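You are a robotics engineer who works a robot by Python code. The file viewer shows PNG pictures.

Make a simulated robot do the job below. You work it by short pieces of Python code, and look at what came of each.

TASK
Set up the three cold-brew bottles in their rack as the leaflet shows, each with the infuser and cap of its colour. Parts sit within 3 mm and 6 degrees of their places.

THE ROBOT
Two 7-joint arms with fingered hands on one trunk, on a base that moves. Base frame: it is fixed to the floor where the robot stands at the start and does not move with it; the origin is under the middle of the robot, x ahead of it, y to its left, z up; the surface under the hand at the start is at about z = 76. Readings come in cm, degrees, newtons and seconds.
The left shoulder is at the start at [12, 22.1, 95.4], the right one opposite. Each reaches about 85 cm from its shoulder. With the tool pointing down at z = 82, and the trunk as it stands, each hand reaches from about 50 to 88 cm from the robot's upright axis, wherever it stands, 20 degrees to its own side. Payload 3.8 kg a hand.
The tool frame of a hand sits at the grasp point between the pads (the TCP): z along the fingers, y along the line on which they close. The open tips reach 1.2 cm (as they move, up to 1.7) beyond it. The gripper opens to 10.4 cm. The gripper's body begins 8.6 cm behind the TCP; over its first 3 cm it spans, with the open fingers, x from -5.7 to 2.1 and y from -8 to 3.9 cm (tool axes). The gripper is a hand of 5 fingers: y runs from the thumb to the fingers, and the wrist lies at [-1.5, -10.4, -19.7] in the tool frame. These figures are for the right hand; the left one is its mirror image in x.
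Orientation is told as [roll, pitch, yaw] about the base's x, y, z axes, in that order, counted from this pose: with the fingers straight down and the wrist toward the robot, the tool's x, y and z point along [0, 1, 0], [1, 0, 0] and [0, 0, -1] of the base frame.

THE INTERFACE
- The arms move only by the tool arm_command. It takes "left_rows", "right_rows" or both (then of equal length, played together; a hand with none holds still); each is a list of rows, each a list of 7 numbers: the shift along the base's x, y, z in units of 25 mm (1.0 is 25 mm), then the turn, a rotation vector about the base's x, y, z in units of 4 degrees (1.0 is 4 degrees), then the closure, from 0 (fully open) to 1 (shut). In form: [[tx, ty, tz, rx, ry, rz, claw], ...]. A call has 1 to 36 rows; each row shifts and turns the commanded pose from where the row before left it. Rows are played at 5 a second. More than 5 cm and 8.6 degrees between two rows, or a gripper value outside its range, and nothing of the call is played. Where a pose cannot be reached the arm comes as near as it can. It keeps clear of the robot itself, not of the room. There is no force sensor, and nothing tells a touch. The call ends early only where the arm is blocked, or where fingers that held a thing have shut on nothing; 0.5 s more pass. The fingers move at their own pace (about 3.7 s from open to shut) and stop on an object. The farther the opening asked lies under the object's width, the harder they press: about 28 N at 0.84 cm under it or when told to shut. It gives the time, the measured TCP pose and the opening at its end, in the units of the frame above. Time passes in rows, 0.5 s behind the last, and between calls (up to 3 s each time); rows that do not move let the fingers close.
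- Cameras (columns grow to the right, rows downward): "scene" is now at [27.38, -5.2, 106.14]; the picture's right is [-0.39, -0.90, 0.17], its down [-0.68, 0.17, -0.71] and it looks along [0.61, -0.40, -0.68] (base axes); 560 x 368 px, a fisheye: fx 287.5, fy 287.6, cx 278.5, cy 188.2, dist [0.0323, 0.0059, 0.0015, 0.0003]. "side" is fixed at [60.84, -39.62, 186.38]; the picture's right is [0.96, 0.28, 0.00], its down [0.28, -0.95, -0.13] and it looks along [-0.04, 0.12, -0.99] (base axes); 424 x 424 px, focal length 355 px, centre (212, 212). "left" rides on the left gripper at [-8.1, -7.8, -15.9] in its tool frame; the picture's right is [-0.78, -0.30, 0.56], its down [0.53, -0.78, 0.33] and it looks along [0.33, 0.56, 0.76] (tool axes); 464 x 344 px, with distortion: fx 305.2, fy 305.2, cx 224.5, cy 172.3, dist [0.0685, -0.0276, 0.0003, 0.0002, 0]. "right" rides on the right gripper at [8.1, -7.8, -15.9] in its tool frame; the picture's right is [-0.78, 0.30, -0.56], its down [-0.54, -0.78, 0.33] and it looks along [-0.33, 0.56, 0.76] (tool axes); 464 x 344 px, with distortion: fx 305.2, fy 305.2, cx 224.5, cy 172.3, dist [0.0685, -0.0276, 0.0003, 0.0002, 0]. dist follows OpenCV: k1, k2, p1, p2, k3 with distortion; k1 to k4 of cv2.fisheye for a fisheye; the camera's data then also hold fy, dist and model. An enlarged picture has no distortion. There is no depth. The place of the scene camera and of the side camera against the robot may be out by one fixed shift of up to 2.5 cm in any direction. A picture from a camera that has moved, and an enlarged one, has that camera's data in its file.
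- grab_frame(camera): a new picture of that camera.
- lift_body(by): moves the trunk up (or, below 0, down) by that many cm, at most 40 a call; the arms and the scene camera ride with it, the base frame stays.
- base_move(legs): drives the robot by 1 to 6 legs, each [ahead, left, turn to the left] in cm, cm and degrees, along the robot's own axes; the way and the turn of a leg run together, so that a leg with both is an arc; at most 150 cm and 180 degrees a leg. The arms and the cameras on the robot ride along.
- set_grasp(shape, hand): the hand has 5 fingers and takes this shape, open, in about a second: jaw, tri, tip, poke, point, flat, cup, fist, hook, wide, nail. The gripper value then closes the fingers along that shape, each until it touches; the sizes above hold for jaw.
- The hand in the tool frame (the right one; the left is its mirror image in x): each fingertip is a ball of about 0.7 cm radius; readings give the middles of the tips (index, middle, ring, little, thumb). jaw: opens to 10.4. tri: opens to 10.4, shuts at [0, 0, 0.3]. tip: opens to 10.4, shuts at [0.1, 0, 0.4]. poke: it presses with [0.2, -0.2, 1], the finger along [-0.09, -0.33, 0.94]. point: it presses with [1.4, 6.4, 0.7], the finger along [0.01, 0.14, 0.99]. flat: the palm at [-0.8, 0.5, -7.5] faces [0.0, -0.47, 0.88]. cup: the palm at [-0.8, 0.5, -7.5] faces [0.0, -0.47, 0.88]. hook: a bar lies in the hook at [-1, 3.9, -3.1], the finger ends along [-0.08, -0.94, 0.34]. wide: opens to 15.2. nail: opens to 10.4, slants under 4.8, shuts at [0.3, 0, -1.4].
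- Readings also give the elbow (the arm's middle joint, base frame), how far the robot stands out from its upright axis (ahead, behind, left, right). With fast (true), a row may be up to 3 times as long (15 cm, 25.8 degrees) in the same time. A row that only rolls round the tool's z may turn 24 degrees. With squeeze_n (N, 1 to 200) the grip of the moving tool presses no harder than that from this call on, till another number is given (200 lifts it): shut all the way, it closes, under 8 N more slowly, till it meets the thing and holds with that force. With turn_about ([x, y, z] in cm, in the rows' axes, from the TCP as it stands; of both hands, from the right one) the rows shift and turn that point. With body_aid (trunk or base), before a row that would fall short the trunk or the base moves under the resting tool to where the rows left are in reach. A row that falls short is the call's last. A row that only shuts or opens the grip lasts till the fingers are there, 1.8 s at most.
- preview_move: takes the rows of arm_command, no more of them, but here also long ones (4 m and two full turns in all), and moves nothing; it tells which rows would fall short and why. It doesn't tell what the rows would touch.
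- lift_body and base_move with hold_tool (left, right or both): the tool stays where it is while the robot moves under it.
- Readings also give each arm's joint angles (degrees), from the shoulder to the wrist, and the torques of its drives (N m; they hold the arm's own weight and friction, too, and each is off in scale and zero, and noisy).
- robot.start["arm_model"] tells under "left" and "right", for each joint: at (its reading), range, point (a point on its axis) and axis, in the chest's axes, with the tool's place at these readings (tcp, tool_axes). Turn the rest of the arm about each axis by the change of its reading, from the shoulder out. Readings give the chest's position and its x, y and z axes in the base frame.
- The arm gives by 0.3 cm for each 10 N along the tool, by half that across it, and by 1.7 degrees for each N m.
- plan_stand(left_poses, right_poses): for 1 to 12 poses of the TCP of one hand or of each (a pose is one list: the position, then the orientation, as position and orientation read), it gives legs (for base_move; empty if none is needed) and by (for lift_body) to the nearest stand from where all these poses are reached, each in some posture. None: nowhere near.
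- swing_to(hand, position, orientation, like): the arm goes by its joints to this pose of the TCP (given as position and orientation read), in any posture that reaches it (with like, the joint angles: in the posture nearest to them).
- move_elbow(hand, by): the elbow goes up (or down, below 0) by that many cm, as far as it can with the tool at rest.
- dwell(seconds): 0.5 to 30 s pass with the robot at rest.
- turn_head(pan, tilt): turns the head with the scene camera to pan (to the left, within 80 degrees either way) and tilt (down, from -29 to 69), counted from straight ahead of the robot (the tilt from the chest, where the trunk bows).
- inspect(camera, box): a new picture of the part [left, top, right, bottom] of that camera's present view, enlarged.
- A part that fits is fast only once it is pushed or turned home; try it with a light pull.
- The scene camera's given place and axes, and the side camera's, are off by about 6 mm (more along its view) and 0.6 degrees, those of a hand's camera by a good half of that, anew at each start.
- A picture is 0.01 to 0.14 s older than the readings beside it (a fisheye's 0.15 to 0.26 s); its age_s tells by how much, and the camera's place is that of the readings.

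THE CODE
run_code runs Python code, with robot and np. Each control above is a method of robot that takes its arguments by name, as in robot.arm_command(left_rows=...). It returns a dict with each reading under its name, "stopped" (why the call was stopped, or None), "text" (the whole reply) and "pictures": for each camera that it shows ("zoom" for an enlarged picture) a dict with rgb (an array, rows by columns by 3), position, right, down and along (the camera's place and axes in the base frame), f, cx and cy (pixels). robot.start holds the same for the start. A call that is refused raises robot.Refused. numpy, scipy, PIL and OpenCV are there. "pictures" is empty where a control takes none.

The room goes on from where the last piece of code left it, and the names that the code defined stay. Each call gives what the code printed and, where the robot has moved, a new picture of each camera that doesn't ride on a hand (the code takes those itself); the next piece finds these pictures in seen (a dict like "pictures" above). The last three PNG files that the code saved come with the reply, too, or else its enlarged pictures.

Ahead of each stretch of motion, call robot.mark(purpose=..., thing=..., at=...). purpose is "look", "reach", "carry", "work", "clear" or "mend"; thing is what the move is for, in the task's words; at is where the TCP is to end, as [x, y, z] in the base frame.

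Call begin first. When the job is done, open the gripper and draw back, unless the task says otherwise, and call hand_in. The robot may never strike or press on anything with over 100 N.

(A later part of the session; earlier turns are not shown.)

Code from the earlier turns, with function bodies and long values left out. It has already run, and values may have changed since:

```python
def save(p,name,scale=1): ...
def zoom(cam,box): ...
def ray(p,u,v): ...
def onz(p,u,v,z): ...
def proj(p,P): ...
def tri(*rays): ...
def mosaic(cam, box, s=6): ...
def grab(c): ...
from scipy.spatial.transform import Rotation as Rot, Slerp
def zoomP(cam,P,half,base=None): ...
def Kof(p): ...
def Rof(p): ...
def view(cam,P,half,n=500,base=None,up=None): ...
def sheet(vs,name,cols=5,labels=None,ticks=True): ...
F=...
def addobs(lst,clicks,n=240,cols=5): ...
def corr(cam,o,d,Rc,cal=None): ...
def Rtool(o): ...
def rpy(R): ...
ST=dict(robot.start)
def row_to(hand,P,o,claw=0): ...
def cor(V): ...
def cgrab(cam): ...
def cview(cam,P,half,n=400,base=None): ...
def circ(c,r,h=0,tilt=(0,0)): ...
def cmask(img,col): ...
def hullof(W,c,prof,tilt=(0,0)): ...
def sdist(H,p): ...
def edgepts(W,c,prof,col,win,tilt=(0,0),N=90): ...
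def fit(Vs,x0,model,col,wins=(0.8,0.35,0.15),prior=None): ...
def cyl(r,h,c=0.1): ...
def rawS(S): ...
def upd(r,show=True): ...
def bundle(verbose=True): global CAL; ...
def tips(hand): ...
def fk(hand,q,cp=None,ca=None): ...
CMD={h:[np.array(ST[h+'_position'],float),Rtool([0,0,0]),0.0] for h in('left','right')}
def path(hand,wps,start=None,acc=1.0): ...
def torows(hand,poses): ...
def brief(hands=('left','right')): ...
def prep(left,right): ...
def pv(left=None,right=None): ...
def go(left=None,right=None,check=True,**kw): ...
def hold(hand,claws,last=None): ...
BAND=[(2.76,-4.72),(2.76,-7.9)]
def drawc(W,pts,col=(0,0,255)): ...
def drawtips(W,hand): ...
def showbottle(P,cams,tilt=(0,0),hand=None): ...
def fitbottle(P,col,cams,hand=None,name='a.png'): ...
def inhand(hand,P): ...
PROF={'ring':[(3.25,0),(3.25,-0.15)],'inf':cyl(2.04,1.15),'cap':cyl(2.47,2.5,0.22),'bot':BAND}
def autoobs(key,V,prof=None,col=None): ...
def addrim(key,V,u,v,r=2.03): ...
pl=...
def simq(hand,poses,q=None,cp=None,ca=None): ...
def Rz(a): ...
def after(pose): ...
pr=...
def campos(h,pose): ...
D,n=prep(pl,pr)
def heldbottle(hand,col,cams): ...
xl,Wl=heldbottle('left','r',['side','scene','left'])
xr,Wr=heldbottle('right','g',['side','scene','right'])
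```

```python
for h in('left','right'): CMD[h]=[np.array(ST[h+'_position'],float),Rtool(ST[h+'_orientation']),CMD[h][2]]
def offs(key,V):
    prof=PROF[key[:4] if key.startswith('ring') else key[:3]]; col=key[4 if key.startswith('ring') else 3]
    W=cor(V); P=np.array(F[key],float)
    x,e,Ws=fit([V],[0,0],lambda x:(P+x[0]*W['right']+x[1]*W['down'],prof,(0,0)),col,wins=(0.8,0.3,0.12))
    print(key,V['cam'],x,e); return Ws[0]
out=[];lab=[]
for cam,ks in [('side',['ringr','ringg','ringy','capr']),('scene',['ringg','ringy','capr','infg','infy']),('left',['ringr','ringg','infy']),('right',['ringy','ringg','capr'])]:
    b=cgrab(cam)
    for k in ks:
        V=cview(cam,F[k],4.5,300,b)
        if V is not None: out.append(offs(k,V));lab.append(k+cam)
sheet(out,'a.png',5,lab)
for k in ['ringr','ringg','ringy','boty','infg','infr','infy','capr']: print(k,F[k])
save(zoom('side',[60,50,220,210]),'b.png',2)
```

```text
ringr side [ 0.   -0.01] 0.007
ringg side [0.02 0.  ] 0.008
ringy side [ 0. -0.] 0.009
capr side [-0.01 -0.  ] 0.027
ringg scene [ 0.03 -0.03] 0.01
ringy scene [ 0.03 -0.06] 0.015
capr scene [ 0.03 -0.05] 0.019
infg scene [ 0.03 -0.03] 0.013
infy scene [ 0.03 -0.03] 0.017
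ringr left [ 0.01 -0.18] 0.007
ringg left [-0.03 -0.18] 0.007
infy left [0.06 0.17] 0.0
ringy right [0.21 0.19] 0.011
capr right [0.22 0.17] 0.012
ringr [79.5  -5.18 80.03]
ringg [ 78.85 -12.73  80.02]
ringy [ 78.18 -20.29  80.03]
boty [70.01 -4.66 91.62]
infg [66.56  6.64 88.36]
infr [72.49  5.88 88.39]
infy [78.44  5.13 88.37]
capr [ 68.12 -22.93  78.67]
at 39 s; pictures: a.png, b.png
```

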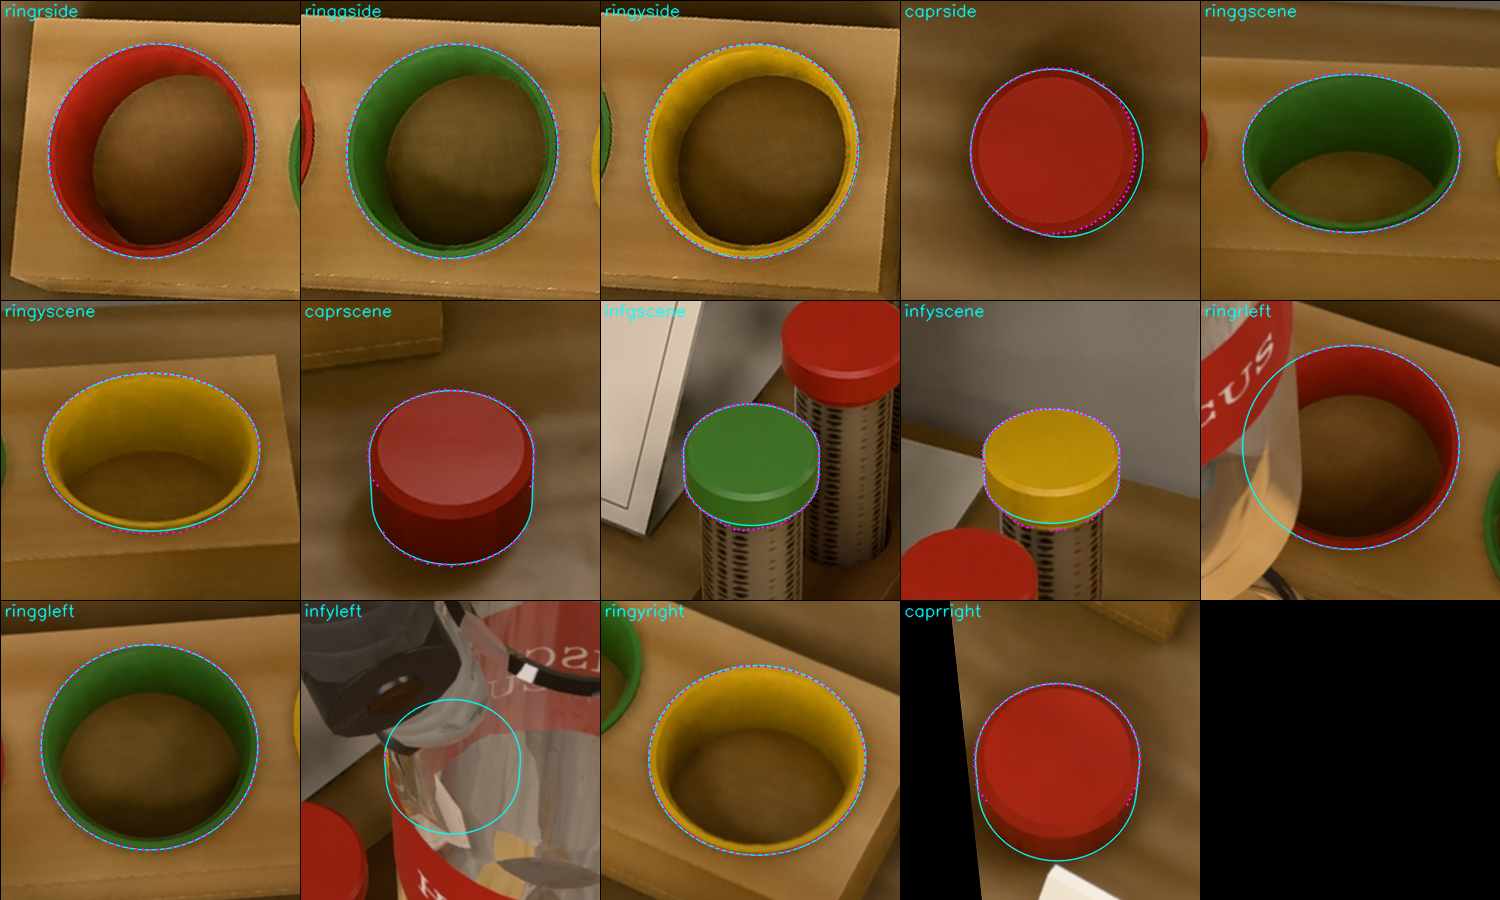

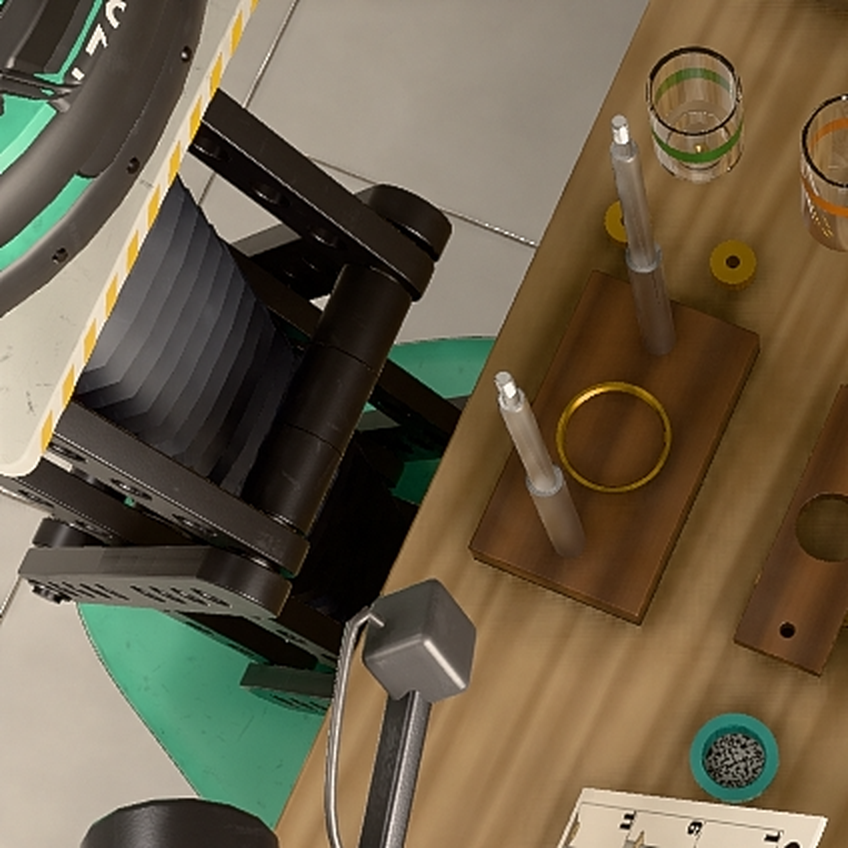

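```python
robot.mark(purpose='carry',thing='red bottle',at=[79.35,-5.1,91.6])
tg=np.array([79.35,-5.1,95.9])
pl=path('left',[([tg[0],tg[1],110],[0,0,-12],None,2.5,3),(tg,None,None,2.5)],acc=0.7)
print(simq('left',pl)[-1].round())
go(pl)
def hover_bottle(hand,col):
    T=np.array(ST[hand+'_position']); R=Rtool(ST[hand+'_orientation']); P0=T+R@[0,0.2,-0.7]; ring=F['ring'+col]
    Vs=[cview(c,P0-[0,0,8.5],10.5,600) for c in('side','scene',hand)]
    x,e,Ws=fit(Vs,P0,lambda x:(x[:3],BAND,(0,0)),col,prior=[.02,.02,.05])
    for W in Ws:
        for r_,h in [(2.03,0),(2.7,-15.15)]: drawc(W,circ(x[:3],r_,h))
        drawc(W,circ(ring,3.25),(255,255,0))
    print('top',x,'ring',ring,'diff',ring-x,e); sheet(Ws,'a.png',3); return x,Ws
x,Ws=hover_bottle('left','r')
```

```text
[ 80.  22. -89.  61.  58. -52.  42.  44.  19. 121.]
13 rows: every row is in reach
NOTE ["left joints allow a turn about the tool's z of: [50.0, -60.0]"]
left pos [78.94, -5.16, 95.69] cmd [79.35 -5.1  95.9 ] ori [0.0, 0.1, -11.7] cmd [  0.   0. -12.] gap 3.42 claw 0.76 
  tips [[-0.8, 2.61, 0.43], [0.87, 2.68, 0.39], [2.51, -0.4, -6.69], [3.67, -0.58, -7.08], [0.03, -2.33, 0.23]] 
  q [79.6, 22.4, -87.3, 61.7, 56.2, -53.2, 43.2] tau [19.43, -0.26, 8.11, 0.41, -0.49, 0.65, 0.15] elbow [44.2, 19.44, 120.45]
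t 42.2 chest [10.0, -7.94, 126.48] base [11.76, -8.48, -5.2]
top [79.34 -5.21 96.55] ring [79.5  -5.18 80.03] diff [  0.15   0.03 -16.52] 0.022
at 42 s; pictures: scene, side, a.png
```

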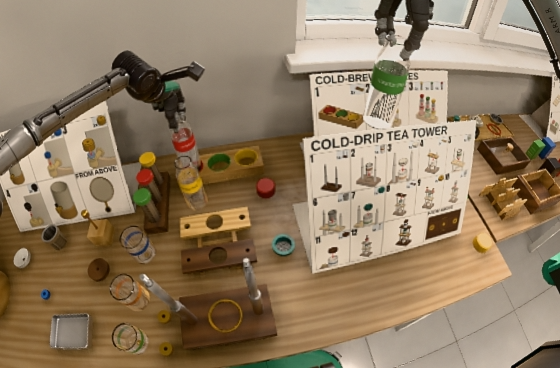

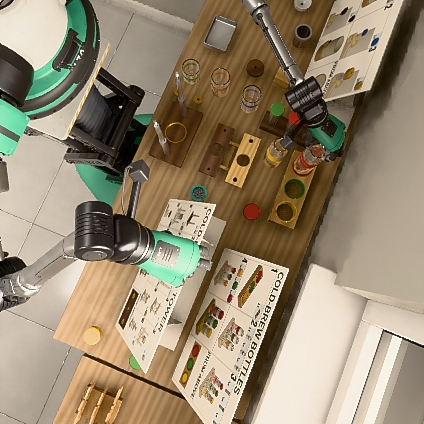

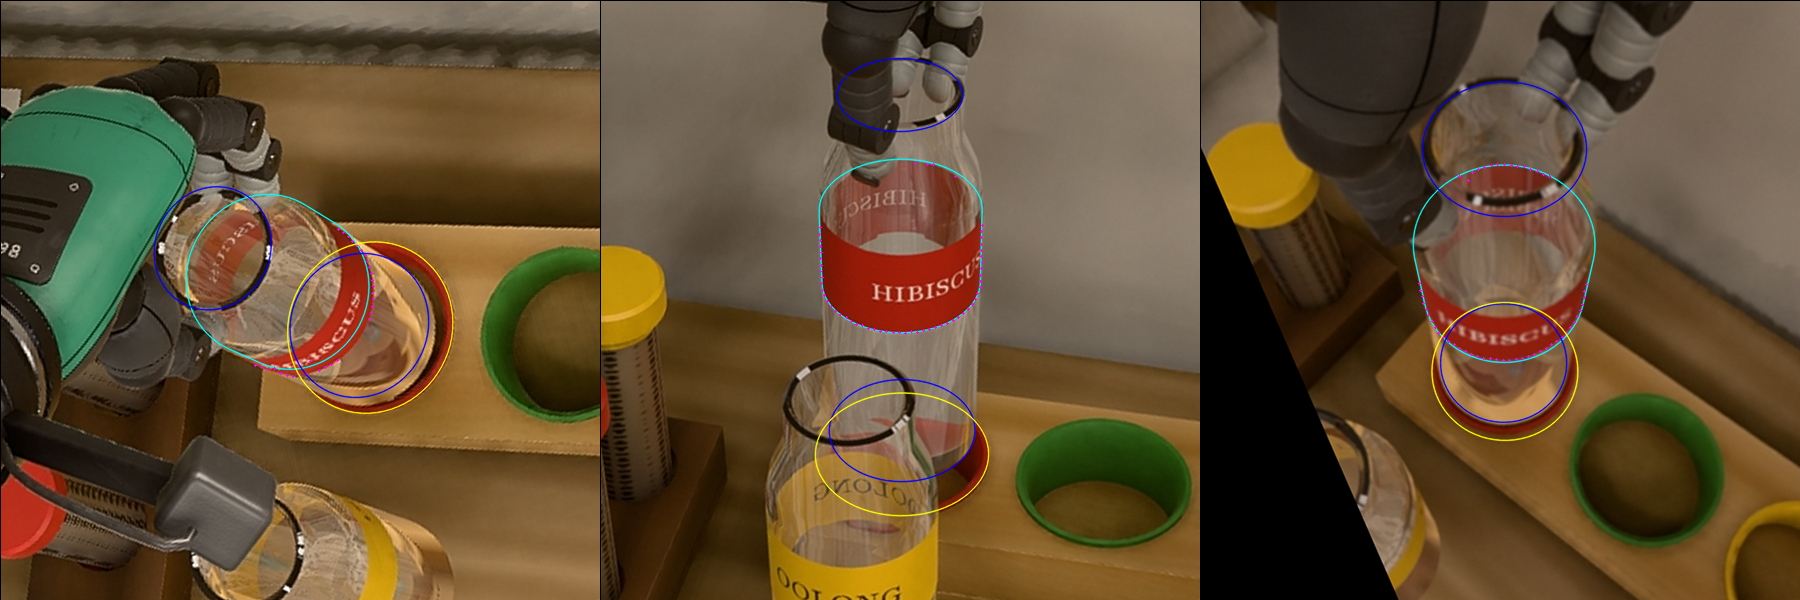

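```python
p=CMD['left'][0]+[0.22,0.08,0]
pl=path('left',[(p+[0,0,-0.6],None,None,0.7,0.3),(p+[0,0,-4.3],None,None,0.7)],acc=0.5)
go(pl)
x,Ws=hover_bottle('left','r')
```

```text
8 rows: every row is in reach
NOTE ["left joints allow a turn about the tool's z of: [40.0, -50.0]"]
left pos [79.55, -5.23, 91.89] cmd [79.57 -5.02 91.6 ] ori [0.0, 0.0, -11.7] cmd [  0.   0. -12.] gap 3.42 claw 0.76 
  tips [[-0.8, 2.61, 0.43], [0.87, 2.68, 0.39], [2.51, -0.4, -6.69], [3.67, -0.58, -7.08], [0.03, -2.33, 0.23]] 
  q [76.8, 19.4, -89.2, 55.6, 55.8, -48.0, 42.5] tau [16.24, -0.15, 5.59, 0.26, -0.35, 0.36, 0.19] elbow [44.19, 17.88, 118.9]
t 44.2 chest [9.93, -7.94, 126.52] base [11.75, -8.48, -5.2]
top [79.63 -5.23 92.6 ] ring [79.5  -5.18 80.03] diff [ -0.14   0.05 -12.57] 0.031
at 44 s; pictures: scene, side, a.png
```

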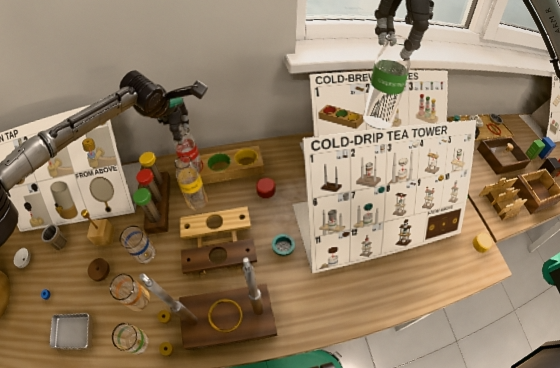

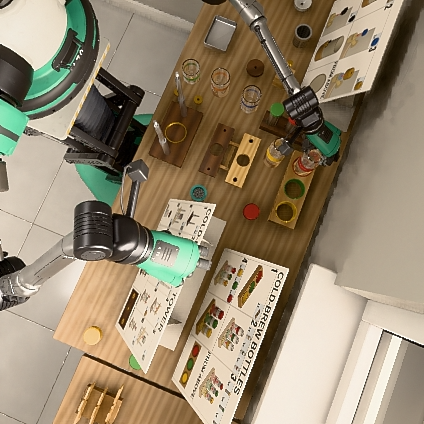

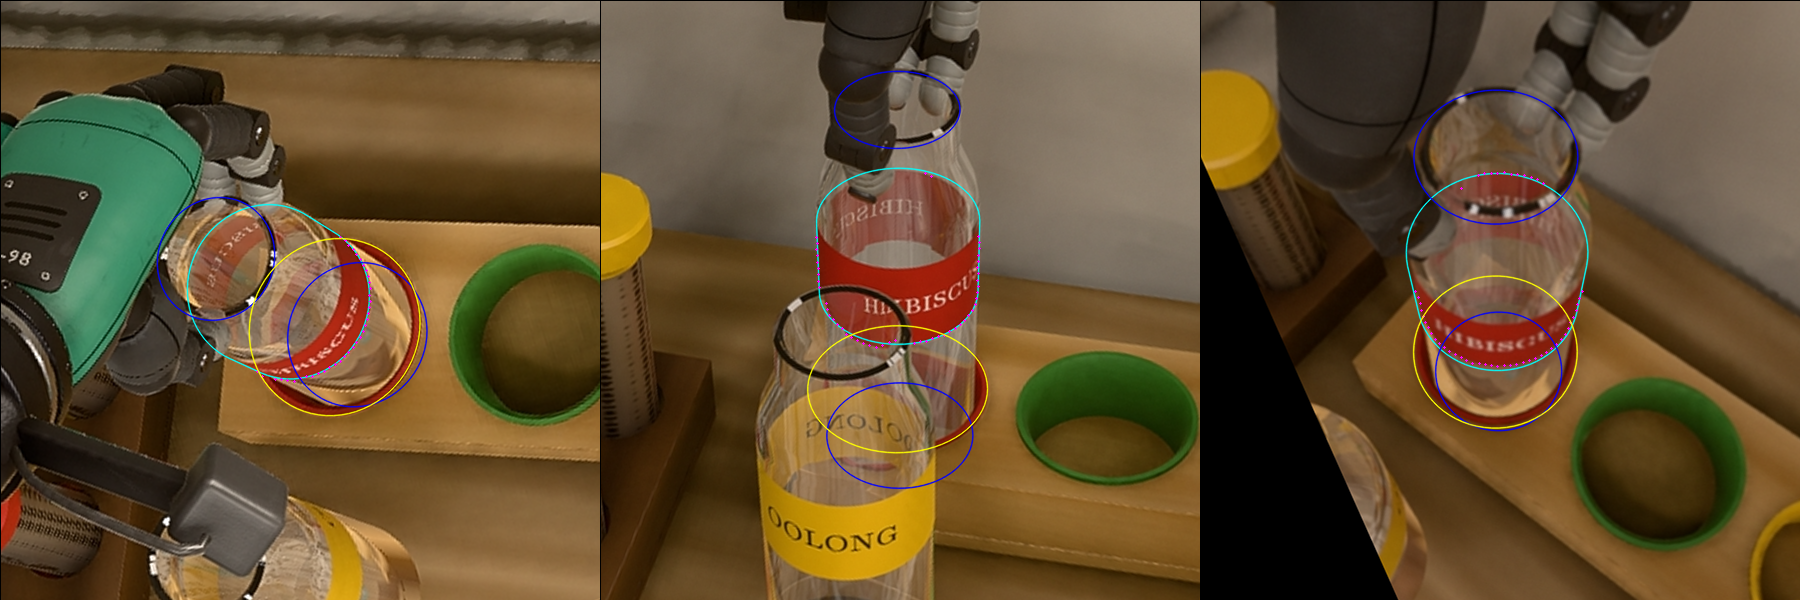

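```python
robot.mark(purpose='clear',thing='red bottle',at=[66.6,8,100])
p=CMD['left'][0].copy()
pl=hold('left',[0.66,0.58,0.5,0.46])
pl2=path('left',[(p+[0,0,9],None,0.44,2.5,4),([66,9,101],[0,0,-20],None,3.5)],pl[-1])
tg=F['ringg']+[-0.05,-0.05,0]; tg[2]=95.8
pr=path('right',[([64,-24,120.5],[0,0,8],None,3,6),([tg[0],tg[1],115],[0,0,12],None,3,5),(tg,None,None,2.5)],acc=0.7)
PL=pl+pl2; PR=hold('right',[CMD['right'][2]]*6)+pr
D,n=prep(PL,PR); gap=[round(float(np.linalg.norm(campos('left',a)-campos('right',b))),1) for a,b in zip(D['left'],D['right'])];print('camera gap',gap)
print(simq('right',pr)[::3].round()); print([tuple(q[0].round()) for q in pr[::3]])
pv(PL,PR)
```

```text
camera gap [41.2, 41.2, 41.2, 41.2, 40.9, 39.9, 38.1, 35.9, 33.5, 31.8, 30.2, 29.1, 28.3, 27.5, 26.4, 25.1, 23.8, 22.8, 22.0, 21.5, 20.6, 19.4, 18.2, 17.3, 16.7, 16.5, 16.6, 16.9, 17.2, 17.3]
[[  58.   60.  -24.  118. -115.  100. -145.   24.  -56.  120.]
 [  64.   51.  -31.  115. -120.  102. -144.   28.  -54.  119.]
 [  71.   37.  -39.  106. -126.  101. -145.   34.  -49.  120.]
 [  76.   25.  -46.   91. -131.   95. -148.   38.  -43.  121.]
 [  80.   12.  -51.   68. -135.   85. -154.   40.  -37.  122.]
 [  81.    2.  -54.   49. -136.   73. -159.   41.  -32.  122.]
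 [  74.    2.  -56.   49. -139.   66. -158.   40.  -32.  119.]
 [  69.    1.  -58.   45. -141.   59. -158.   39.  -31.  117.]]
[(np.float64(55.0), np.float64(-40.0), np.float64(120.0)), (np.float64(58.0), np.float64(-36.0), np.float64(120.0)), (np.float64(62.0), np.float64(-28.0), np.float64(120.0)), (np.float64(68.0), np.float64(-21.0), np.float64(119.0)), (np.float64(74.0), np.float64(-16.0), np.float64(117.0)), (np.float64(79.0), np.float64(-13.0), np.float64(111.0)), (np.float64(79.0), np.float64(-13.0), np.float64(104.0)), (np.float64(79.0), np.float64(-13.0), np.float64(97.0))]
30 rows: every row is in reach
at 44 s; pictures: scene, side
```

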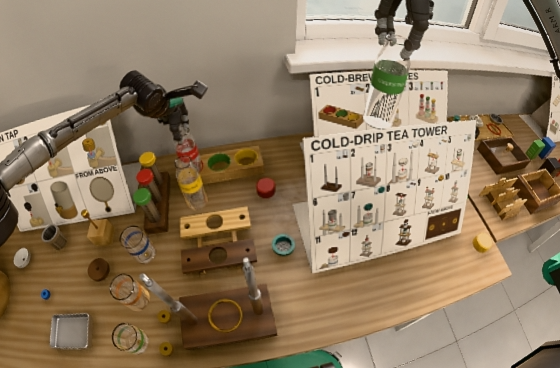

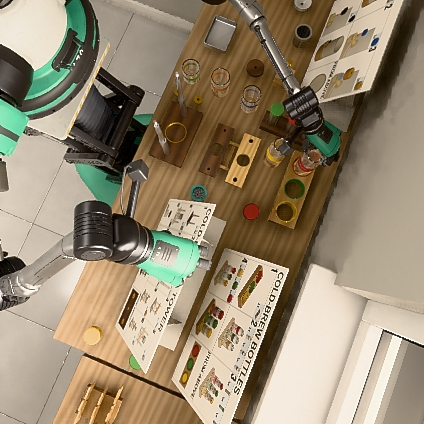

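```python
pl2=path('left',[(p+[0,0,9],None,0.44,2.5,4),([62,19,102],[0,0,-22],None,3.5)],pl[-1])
robot.mark(purpose='carry',thing='green bottle',at=[78.8,-12.8,91.6])
go(pl+pl2,PR)
x,Ws=hover_bottle('right','g')
```

```text
30 rows: every row is in reach
NOTE ["left joints allow a turn about the tool's z of: [180.0, -150.0]", "right joints allow a turn about the tool's z of: [40.0, -10.0]"]
left pos [62.04, 18.87, 102.08] cmd [ 62.  19. 102.] ori [0.2, 0.1, -21.8] cmd [  0.   0. -22.] gap 5.68 claw 0.44 
  tips [[-0.89, 3.58, 0.42], [0.95, 3.59, 0.4], [2.51, -0.65, -5.53], [3.73, -0.91, -6.26], [0.04, -3.69, 0.31]] 
  q [79.1, 82.9, -83.7, 114.9, 73.1, -49.5, 21.1] tau [9.48, 2.13, 8.86, -0.22, -0.21, 0.59, 0.15] elbow [25.31, 41.55, 124.84]
right pos [78.92, -12.83, 95.92] cmd [ 78.8  -12.78  95.8 ] ori [0.2, -0.2, 12.2] cmd [ 0.  0. 12.] gap 3.43 claw 0.76 
  tips [[0.8, 2.49, 0.42], [-0.86, 2.61, 0.42], [-2.49, -0.41, -6.57], [-3.68, -0.52, -7.12], [0.03, -2.38, 0.22]] 
  q [73.6, 3.3, -71.1, 44.1, -130.5, 53.8, -154.5] tau [19.65, -1.99, 5.64, 3.19, -0.21, -0.97, 0.0] elbow [40.02, -32.02, 117.88]
t 52.1 chest [9.93, -8.01, 126.39] base [11.75, -8.48, -5.2]
top [ 78.98 -13.05  96.84] ring [ 78.85 -12.73  80.02] diff [ -0.14   0.32 -16.82] 0.031
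at 52 s; pictures: scene, side, a.png
```

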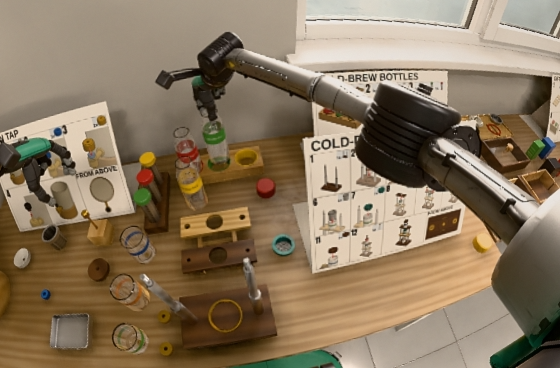

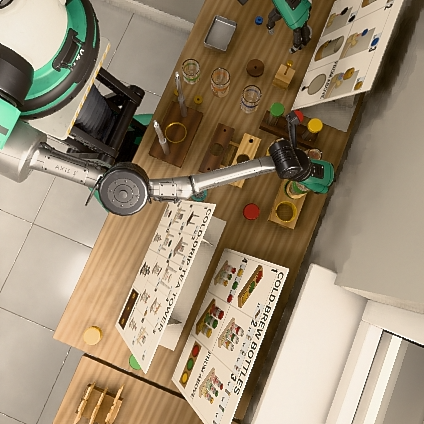

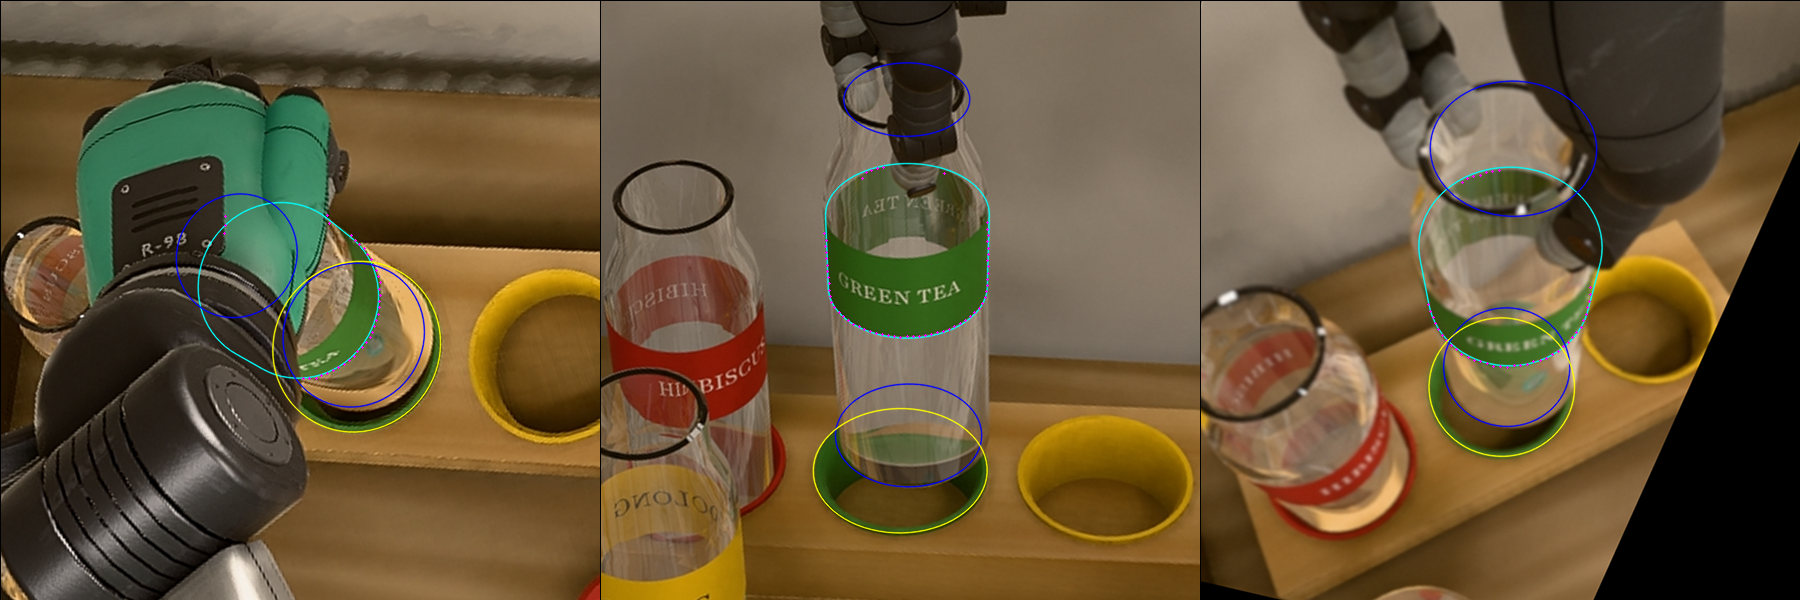

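```python
def tiltR(hand,rx,ry): return Rot.from_rotvec(np.radians([rx,ry,0])).as_matrix()@CMD[hand][1]
p=CMD['right'][0]+[-0.17,0.12,0]
pr=path('right',[(p+[0,0,-0.8],tiltR('right',1.6,0),None,0.5,0.2),(p+[0,0,-4.5],None,None,0.7)],acc=0.5)
go(None,pr)
x,Ws=hover_bottle('right','g')
```

```text
9 rows: every row is in reach
NOTE ["right joints allow a turn about the tool's z of: [40.0, -10.0]"]
right pos [78.58, -12.76, 91.46] cmd [ 78.63 -12.66  91.3 ] ori [1.6, -0.6, 12.2] cmd [ 1.57 -0.33 12.  ] gap 3.36 claw 0.76 
  tips [[0.8, 2.49, 0.42], [-0.86, 2.61, 0.42], [-2.49, -0.41, -6.57], [-3.68, -0.52, -7.12], [0.11, -2.28, 0.17]] 
  q [70.3, 1.7, -72.0, 39.5, -130.2, 47.8, -155.6] tau [18.3, -1.72, 4.2, 3.14, -0.25, -0.61, 0.06] elbow [39.45, -31.12, 116.34]
t 54.2 chest [9.88, -8.01, 126.4] base [11.76, -8.48, -5.2]
top [ 78.78 -12.84  92.63] ring [ 78.85 -12.73  80.02] diff [  0.07   0.11 -12.61] 0.017
at 54 s; pictures: scene, side, a.png
```

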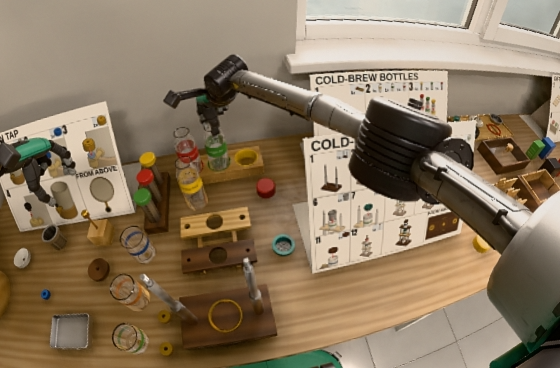

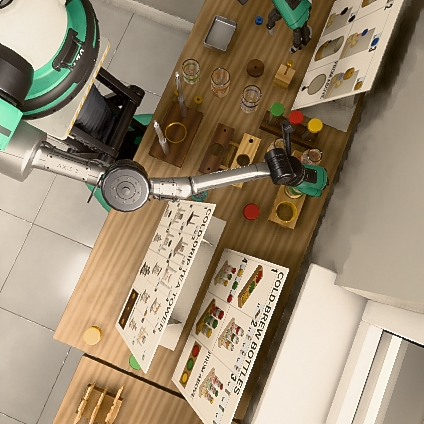

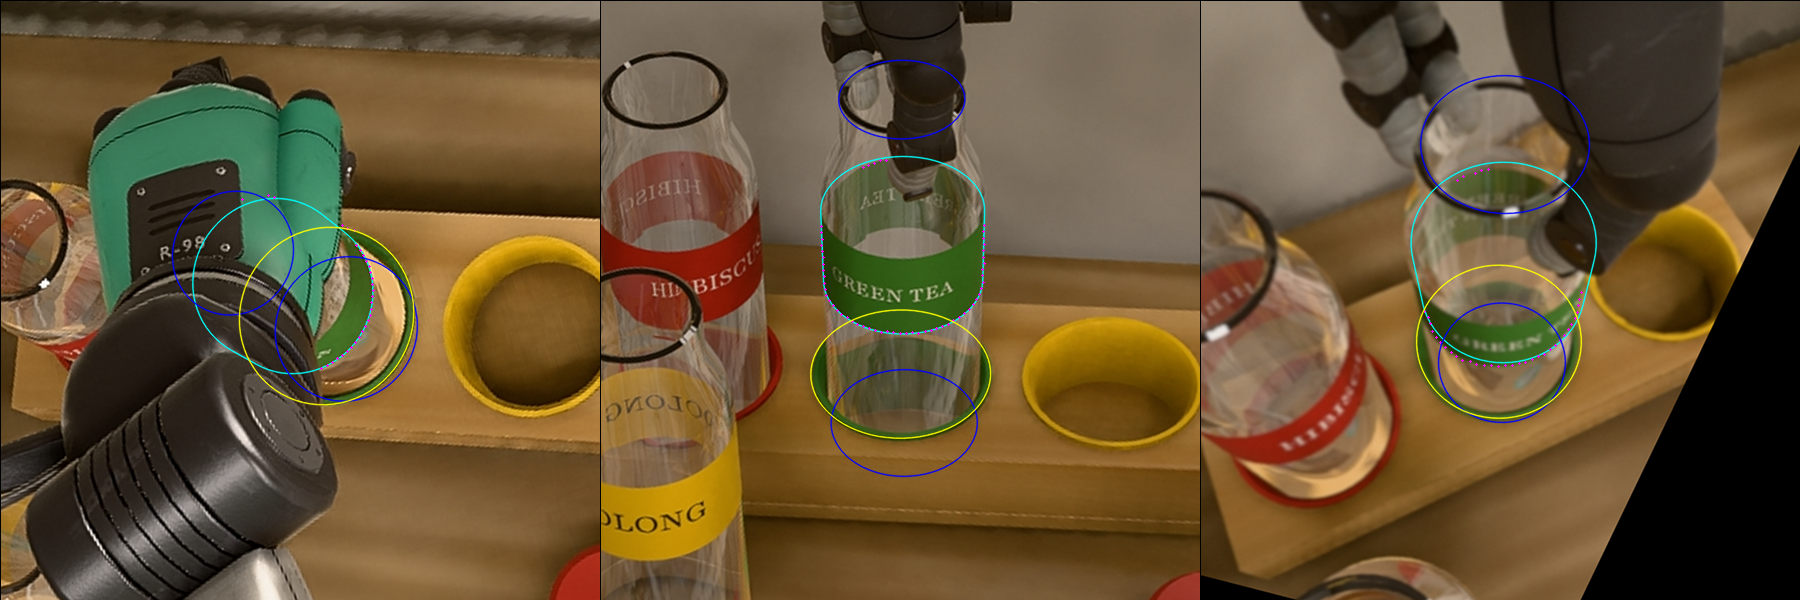

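```python
robot.mark(purpose='reach',thing='yellow bottle',at=[69.85,-4.7,90.85])
p=CMD['right'][0].copy(); P=F['boty']; tg=P-Rtool([0,0,14])[:,1]*0.18
pr=hold('right',[0.66,0.58,0.5,0.45])
pr+=path('right',[([p[0]-0.1,p[1],98],[0,0,12],0.42,2,3),([tg[0],tg[1],98],[0,0,14],0.38,3,2),([tg[0],tg[1],95],None,None,2)],pr[-1])
go(None,pr)
Py,W2=fitbottle(P,'y',('side','scene','right'),'right')
```

```text
14 rows: every row is in reach
NOTE ["right joints allow a turn about the tool's z of: [70.0, -30.0]"]
right pos [69.88, -4.86, 95.06] cmd [69.83 -4.7  95.  ] ori [-0.3, 0.2, 14.0] cmd [ 0.  0. 14.] gap 6.22 claw 0.38 
  tips [[0.95, 3.91, 0.35], [-0.75, 3.95, 0.34], [-2.44, -0.7, -5.58], [-3.53, -0.8, -6.18], [0.06, -3.99, 0.28]] 
  q [68.6, 7.5, -76.1, 70.5, -141.2, 64.2, -134.2] tau [16.2, -2.4, 7.09, 3.39, -0.36, -0.57, 0.02] elbow [38.37, -33.87, 115.23]
t 58.4 chest [9.91, -8.01, 126.39] base [11.76, -8.48, -5.2]
bottle y [70.   -4.68] 0.018
at 58 s; pictures: scene, side, a.png
```

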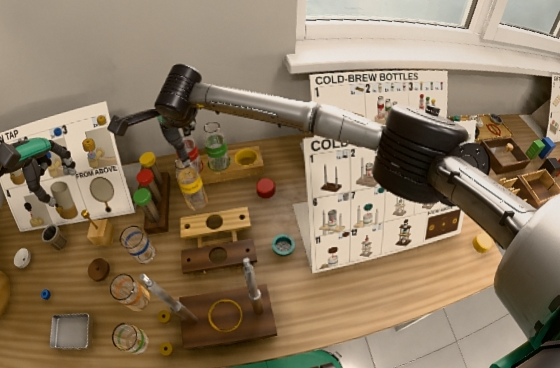

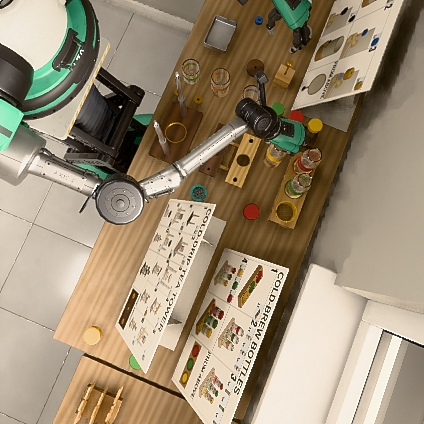

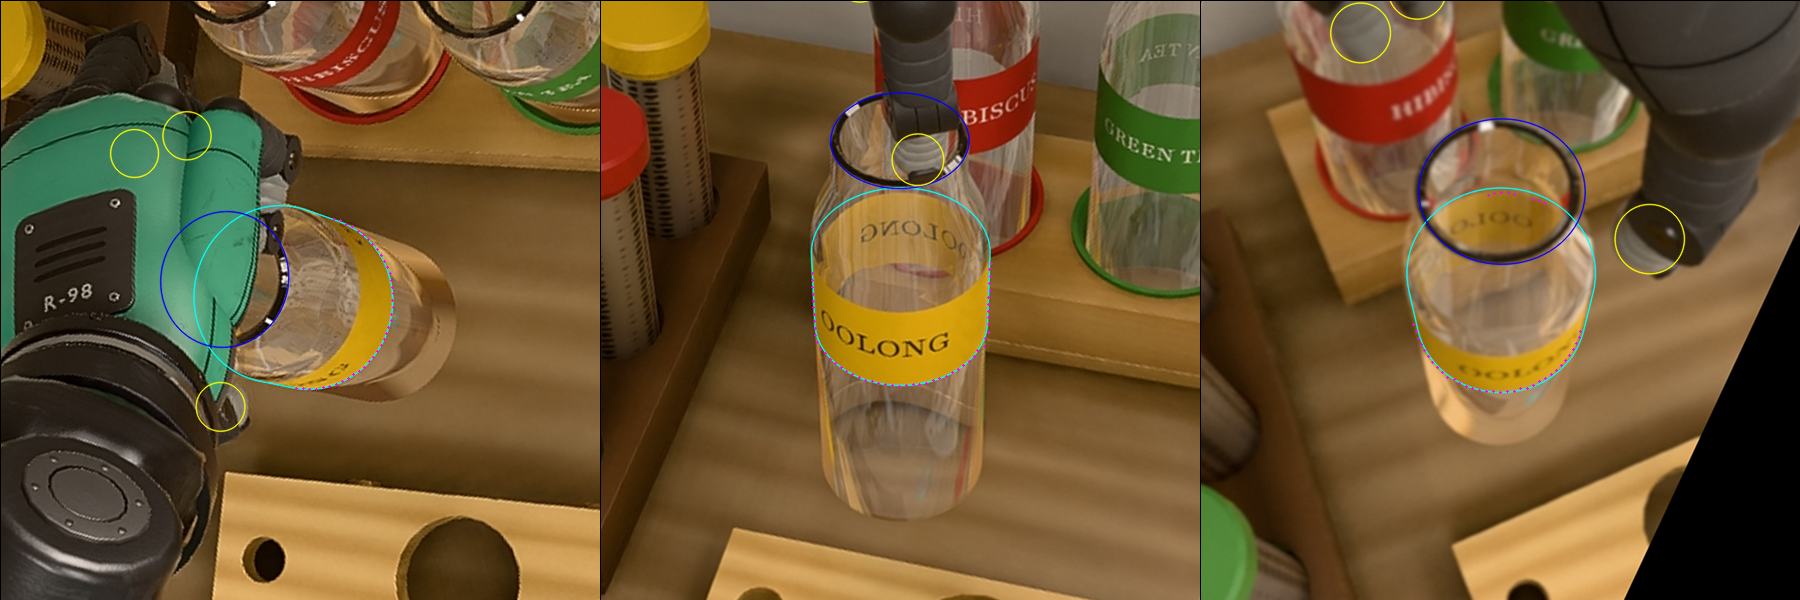

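```python
p=CMD['right'][0]+[-0.03,0.1,0]; p[2]=90.8
pr=path('right',[(p,None,0.43,1.5)]); pr+=hold('right',[0.5,0.58,0.66,0.76],pr[-1])
go(None,pr,squeeze_n=16)
assert 3.2<ST['right_finger_gap']<4
robot.mark(purpose='carry',thing='yellow bottle',at=[78.0,-20.3,91.6])
tg=F['ringy']+[-0.22,0.08,0]; tg[2]=95.9
pr=path('right',[(p+[0,0,6],None,None,1.5,2),([72.2,-20.6,97],[0,0,8],None,2.5,5),([tg[0],tg[1],96.8],[0,0,5],None,2,0.6),(tg,None,None,1)],acc=0.7)
go(None,pr)
x,Ws=hover_bottle('right','y')
```

```text
9 rows: every row is in reach
NOTE ["right joints allow a turn about the tool's z of: [60.0, -20.0]"]
right pos [69.87, -4.69, 91.04] cmd [69.8 -4.6 90.8] ori [-0.3, 0.2, 14.0] cmd [ 0.  0. 14.] gap 3.5 claw 0.76 
  tips [[0.91, 2.52, 0.51], [-0.82, 2.65, 0.29], [-2.54, -0.62, -6.16], [-3.64, -0.74, -6.81], [-0.09, -2.22, 0.38]] 
  q [66.0, 5.8, -78.4, 65.8, -143.2, 59.3, -133.6] tau [16.47, -2.46, 6.82, 3.63, -0.49, -0.57, 0.05] elbow [38.62, -33.06, 113.96]
t 61.9 chest [9.89, -8.01, 126.39] base [11.75, -8.48, -5.2]
16 rows: every row is in reach
NOTE ["right joints allow a turn about the tool's z of: [60.0, -10.0]"]
right pos [78.1, -20.37, 96.09] cmd [ 77.96 -20.21  95.9 ] ori [-0.1, -0.2, 5.1] cmd [0. 0. 5.] gap 3.44 claw 0.76 
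  tips [[0.76, 2.53, 0.37], [-0.86, 2.63, 0.37], [-2.56, -0.36, -6.61], [-3.63, -0.52, -7.0], [0.07, -2.33, 0.29]] 
  q [72.5, 15.9, -72.4, 57.0, -131.9, 57.1, -146.4] tau [19.3, -0.03, 6.82, 3.72, -0.47, -0.96, 0.1] elbow [38.69, -38.13, 117.3]
t 65.4 chest [10.08, -7.93, 126.42] base [11.75, -8.48, -5.2]
top [ 78.04 -20.27  97.19] ring [ 78.18 -20.29  80.03] diff [  0.13  -0.02 -17.16] 0.022
at 65 s; pictures: scene, side, a.png
```

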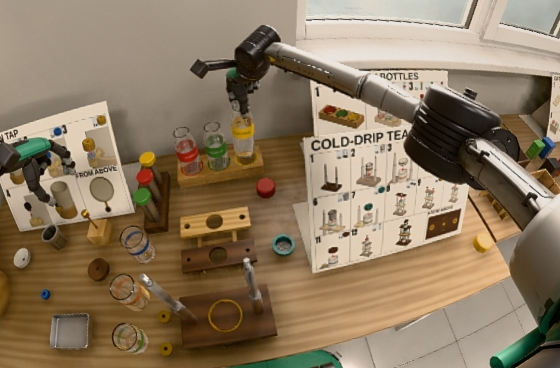

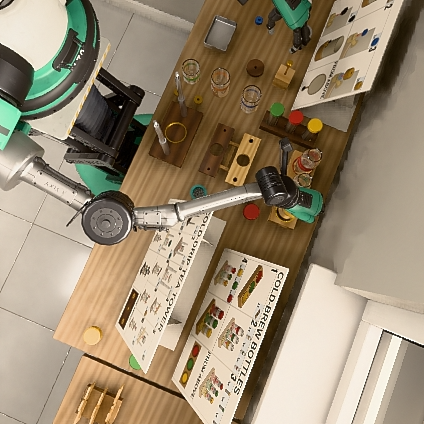

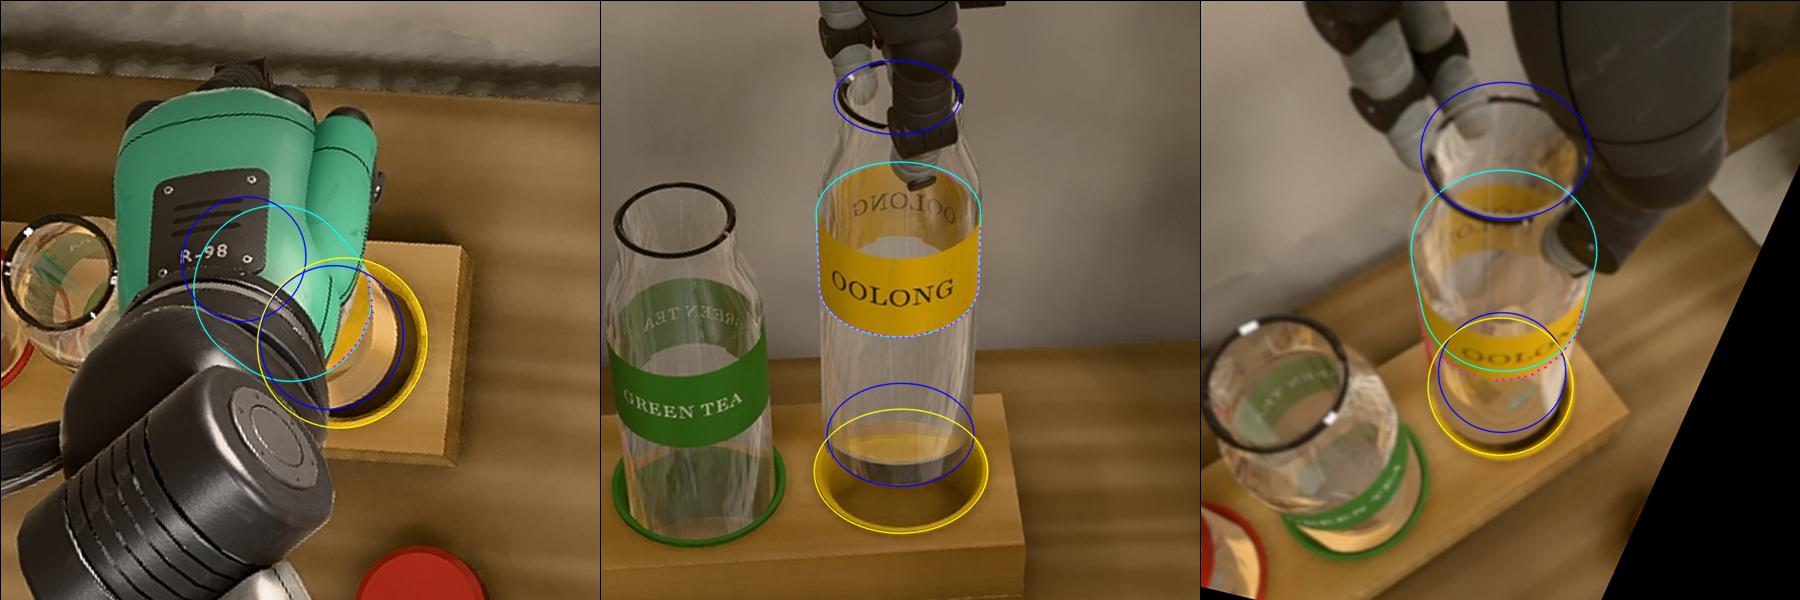

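```python
p=CMD['right'][0]+[0.0,0.0,0]
pr=path('right',[(p+[0,0,-4.45],None,None,0.7)],acc=0.5)
go(None,pr)
x,Ws=hover_bottle('right','y')
```

```text
8 rows: every row is in reach
NOTE ["right joints allow a turn about the tool's z of: [50.0, -10.0]"]
right pos [78.04, -19.99, 91.78] cmd [ 77.96 -20.21  91.45] ori [0.0, -0.3, 5.1] cmd [0. 0. 5.] gap 3.46 claw 0.76 
  tips [[0.76, 2.53, 0.37], [-0.86, 2.63, 0.37], [-2.56, -0.36, -6.61], [-3.63, -0.52, -7.0], [0.03, -2.28, 0.23]] 
  q [69.6, 13.8, -74.1, 52.4, -133.4, 51.6, -146.2] tau [15.69, 0.61, 4.49, 2.31, -0.3, -0.15, 0.02] elbow [38.4, -37.24, 115.77]
t 67.5 chest [9.92, -7.82, 126.45] base [11.75, -8.47, -5.2]
top [ 78.19 -20.25  92.45] ring [ 78.18 -20.29  80.03] diff [ -0.01  -0.04 -12.42] 0.019
at 67 s; pictures: scene, side, a.png
```

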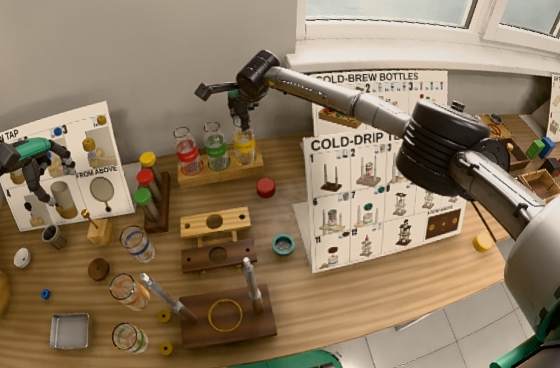

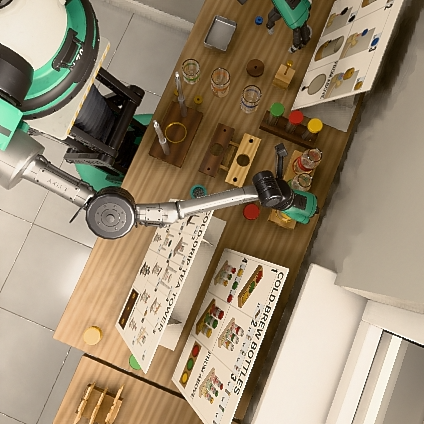

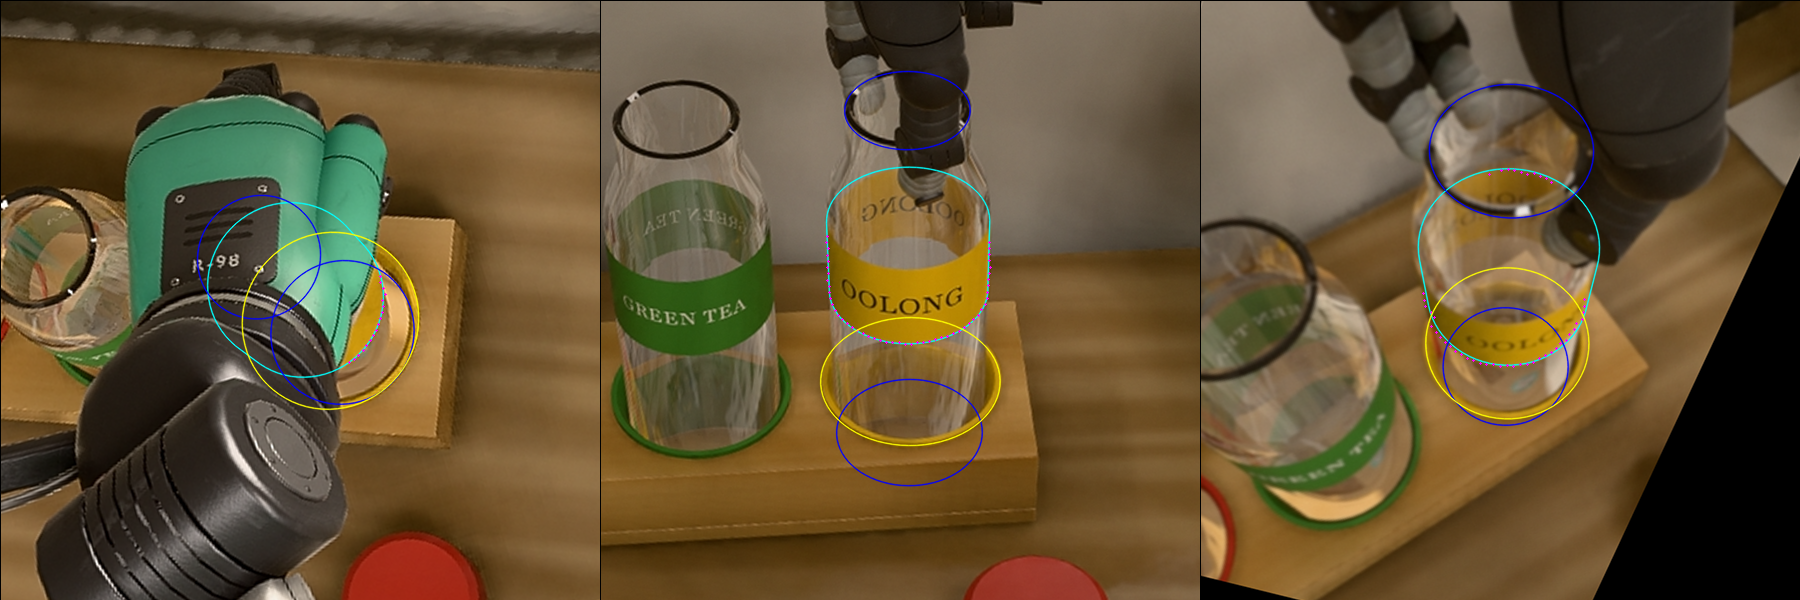

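```python
p=CMD['right'][0].copy()
pr=hold('right',[0.66,0.58,0.5,0.45])
pr+=path('right',[([77.8,-20.2,98],None,0.42,2,2),([72,-22,111],[0,0,3],0.38,4,6),([46,-75,109],[0,0,-3],0.3,4.5)],pr[-1])
OI=[0,-2,-43]
def infgrasp(k): return F[k]+[0,0,-0.27]-Rtool([0,0,OI[2]])[:,1]*0.18
g=infgrasp('infy')
pl=hold('left',[CMD['left'][2]]*9)+path('left',[([g[0]-1,g[1],100],OI,0.46,3,4),(g+[0,0,4.5],None,None,2,1),(g+[0,0,3],None,None,1.5)])
pv(pl,pr); print(simq('right',pr)[::4].round()); print(simq('left',pl)[-1].round())
print([tuple(float(v) for v in q[0].round()) for q in pr[::2]])
far=[[np.array(P,float),Rtool(o),0.5] for P,o in [(g+[0,0,10],OI),(g,OI),(g+[0,0,18],OI),([78,-20.2,106],[0,-2,-32]),([78,-20.2,99],[0,-2,-32]),([78,-20.2,95],[0,-2,-32]),([78,-20.2,93.2],[0,-2,-32]),([78.3,-20.4,93.0],[0,-1,-32])]]
pv(far); print(simq('left',far).round())
```

```text
27 rows: right hand would fall short: row 21, 22, 23, 24, 25, 26 (row 21: joint 7 at its end (1 is at the shoulder); short by 1.3 cm and 0.0 degrees; another posture of the arm reaches the last pose; with body_aid the robot looks for a place from which the rows are in reach)
[[  69.   13.  -74.   51. -133.   51. -147.   38.  -37.  116.]
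 [  70.   14.  -74.   52. -133.   52. -147.   38.  -37.  116.]
 [  75.   20.  -72.   66. -131.   63. -144.   38.  -40.  119.]
 [  79.   41.  -65.   93. -124.   77. -140.   34.  -49.  122.]
 [  71.   70.  -59.  106. -111.   69. -151.   21.  -58.  123.]
 [  65.   94.  -59.  101.  -90.   56. -172.   10.  -59.  127.]
 [  69.   99.  -66.   83.  -73.   56. -172.    7.  -59.  128.]]
[ 72.  35. -81.  56.  93. -41. -24.  41.  26. 118.]
[(78.0, -20.0, 91.0), (78.0, -20.0, 91.0), (78.0, -20.0, 92.0), (78.0, -20.0, 95.0), (77.0, -21.0, 101.0), (73.0, -22.0, 108.0), (69.0, -28.0, 111.0), (65.0, -36.0, 110.0), (61.0, -44.0, 110.0), (57.0, -52.0, 110.0), (53.0, -60.0, 110.0), (50.0, -68.0, 109.0), (47.0, -73.0, 109.0), (46.0, -75.0, 109.0)]
8 rows: every row is in reach
[[ 78.  42. -82.  68.  90. -47. -14.  41.  29. 121.]
 [ 69.  33. -81.  52.  95. -39. -28.  41.  25. 116.]
 [ 86.  40. -80.  66.  92. -55. -15.  42.  28. 124.]
 [ 90.   2. -88.  44.  75. -53.  20.  45.   9. 125.]
 [ 84.   0. -90.  40.  73. -46.  19.  44.   8. 122.]
 [ 80.  -2. -91.  35.  73. -42.  17.  44.   7. 120.]
 [ 79.  -4. -91.  31.  73. -40.  15.  43.   6. 119.]
 [ 78.  -9. -89.  22.  76. -41.   8.  43.   4. 119.]]
at 67 s; pictures: scene, side
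```

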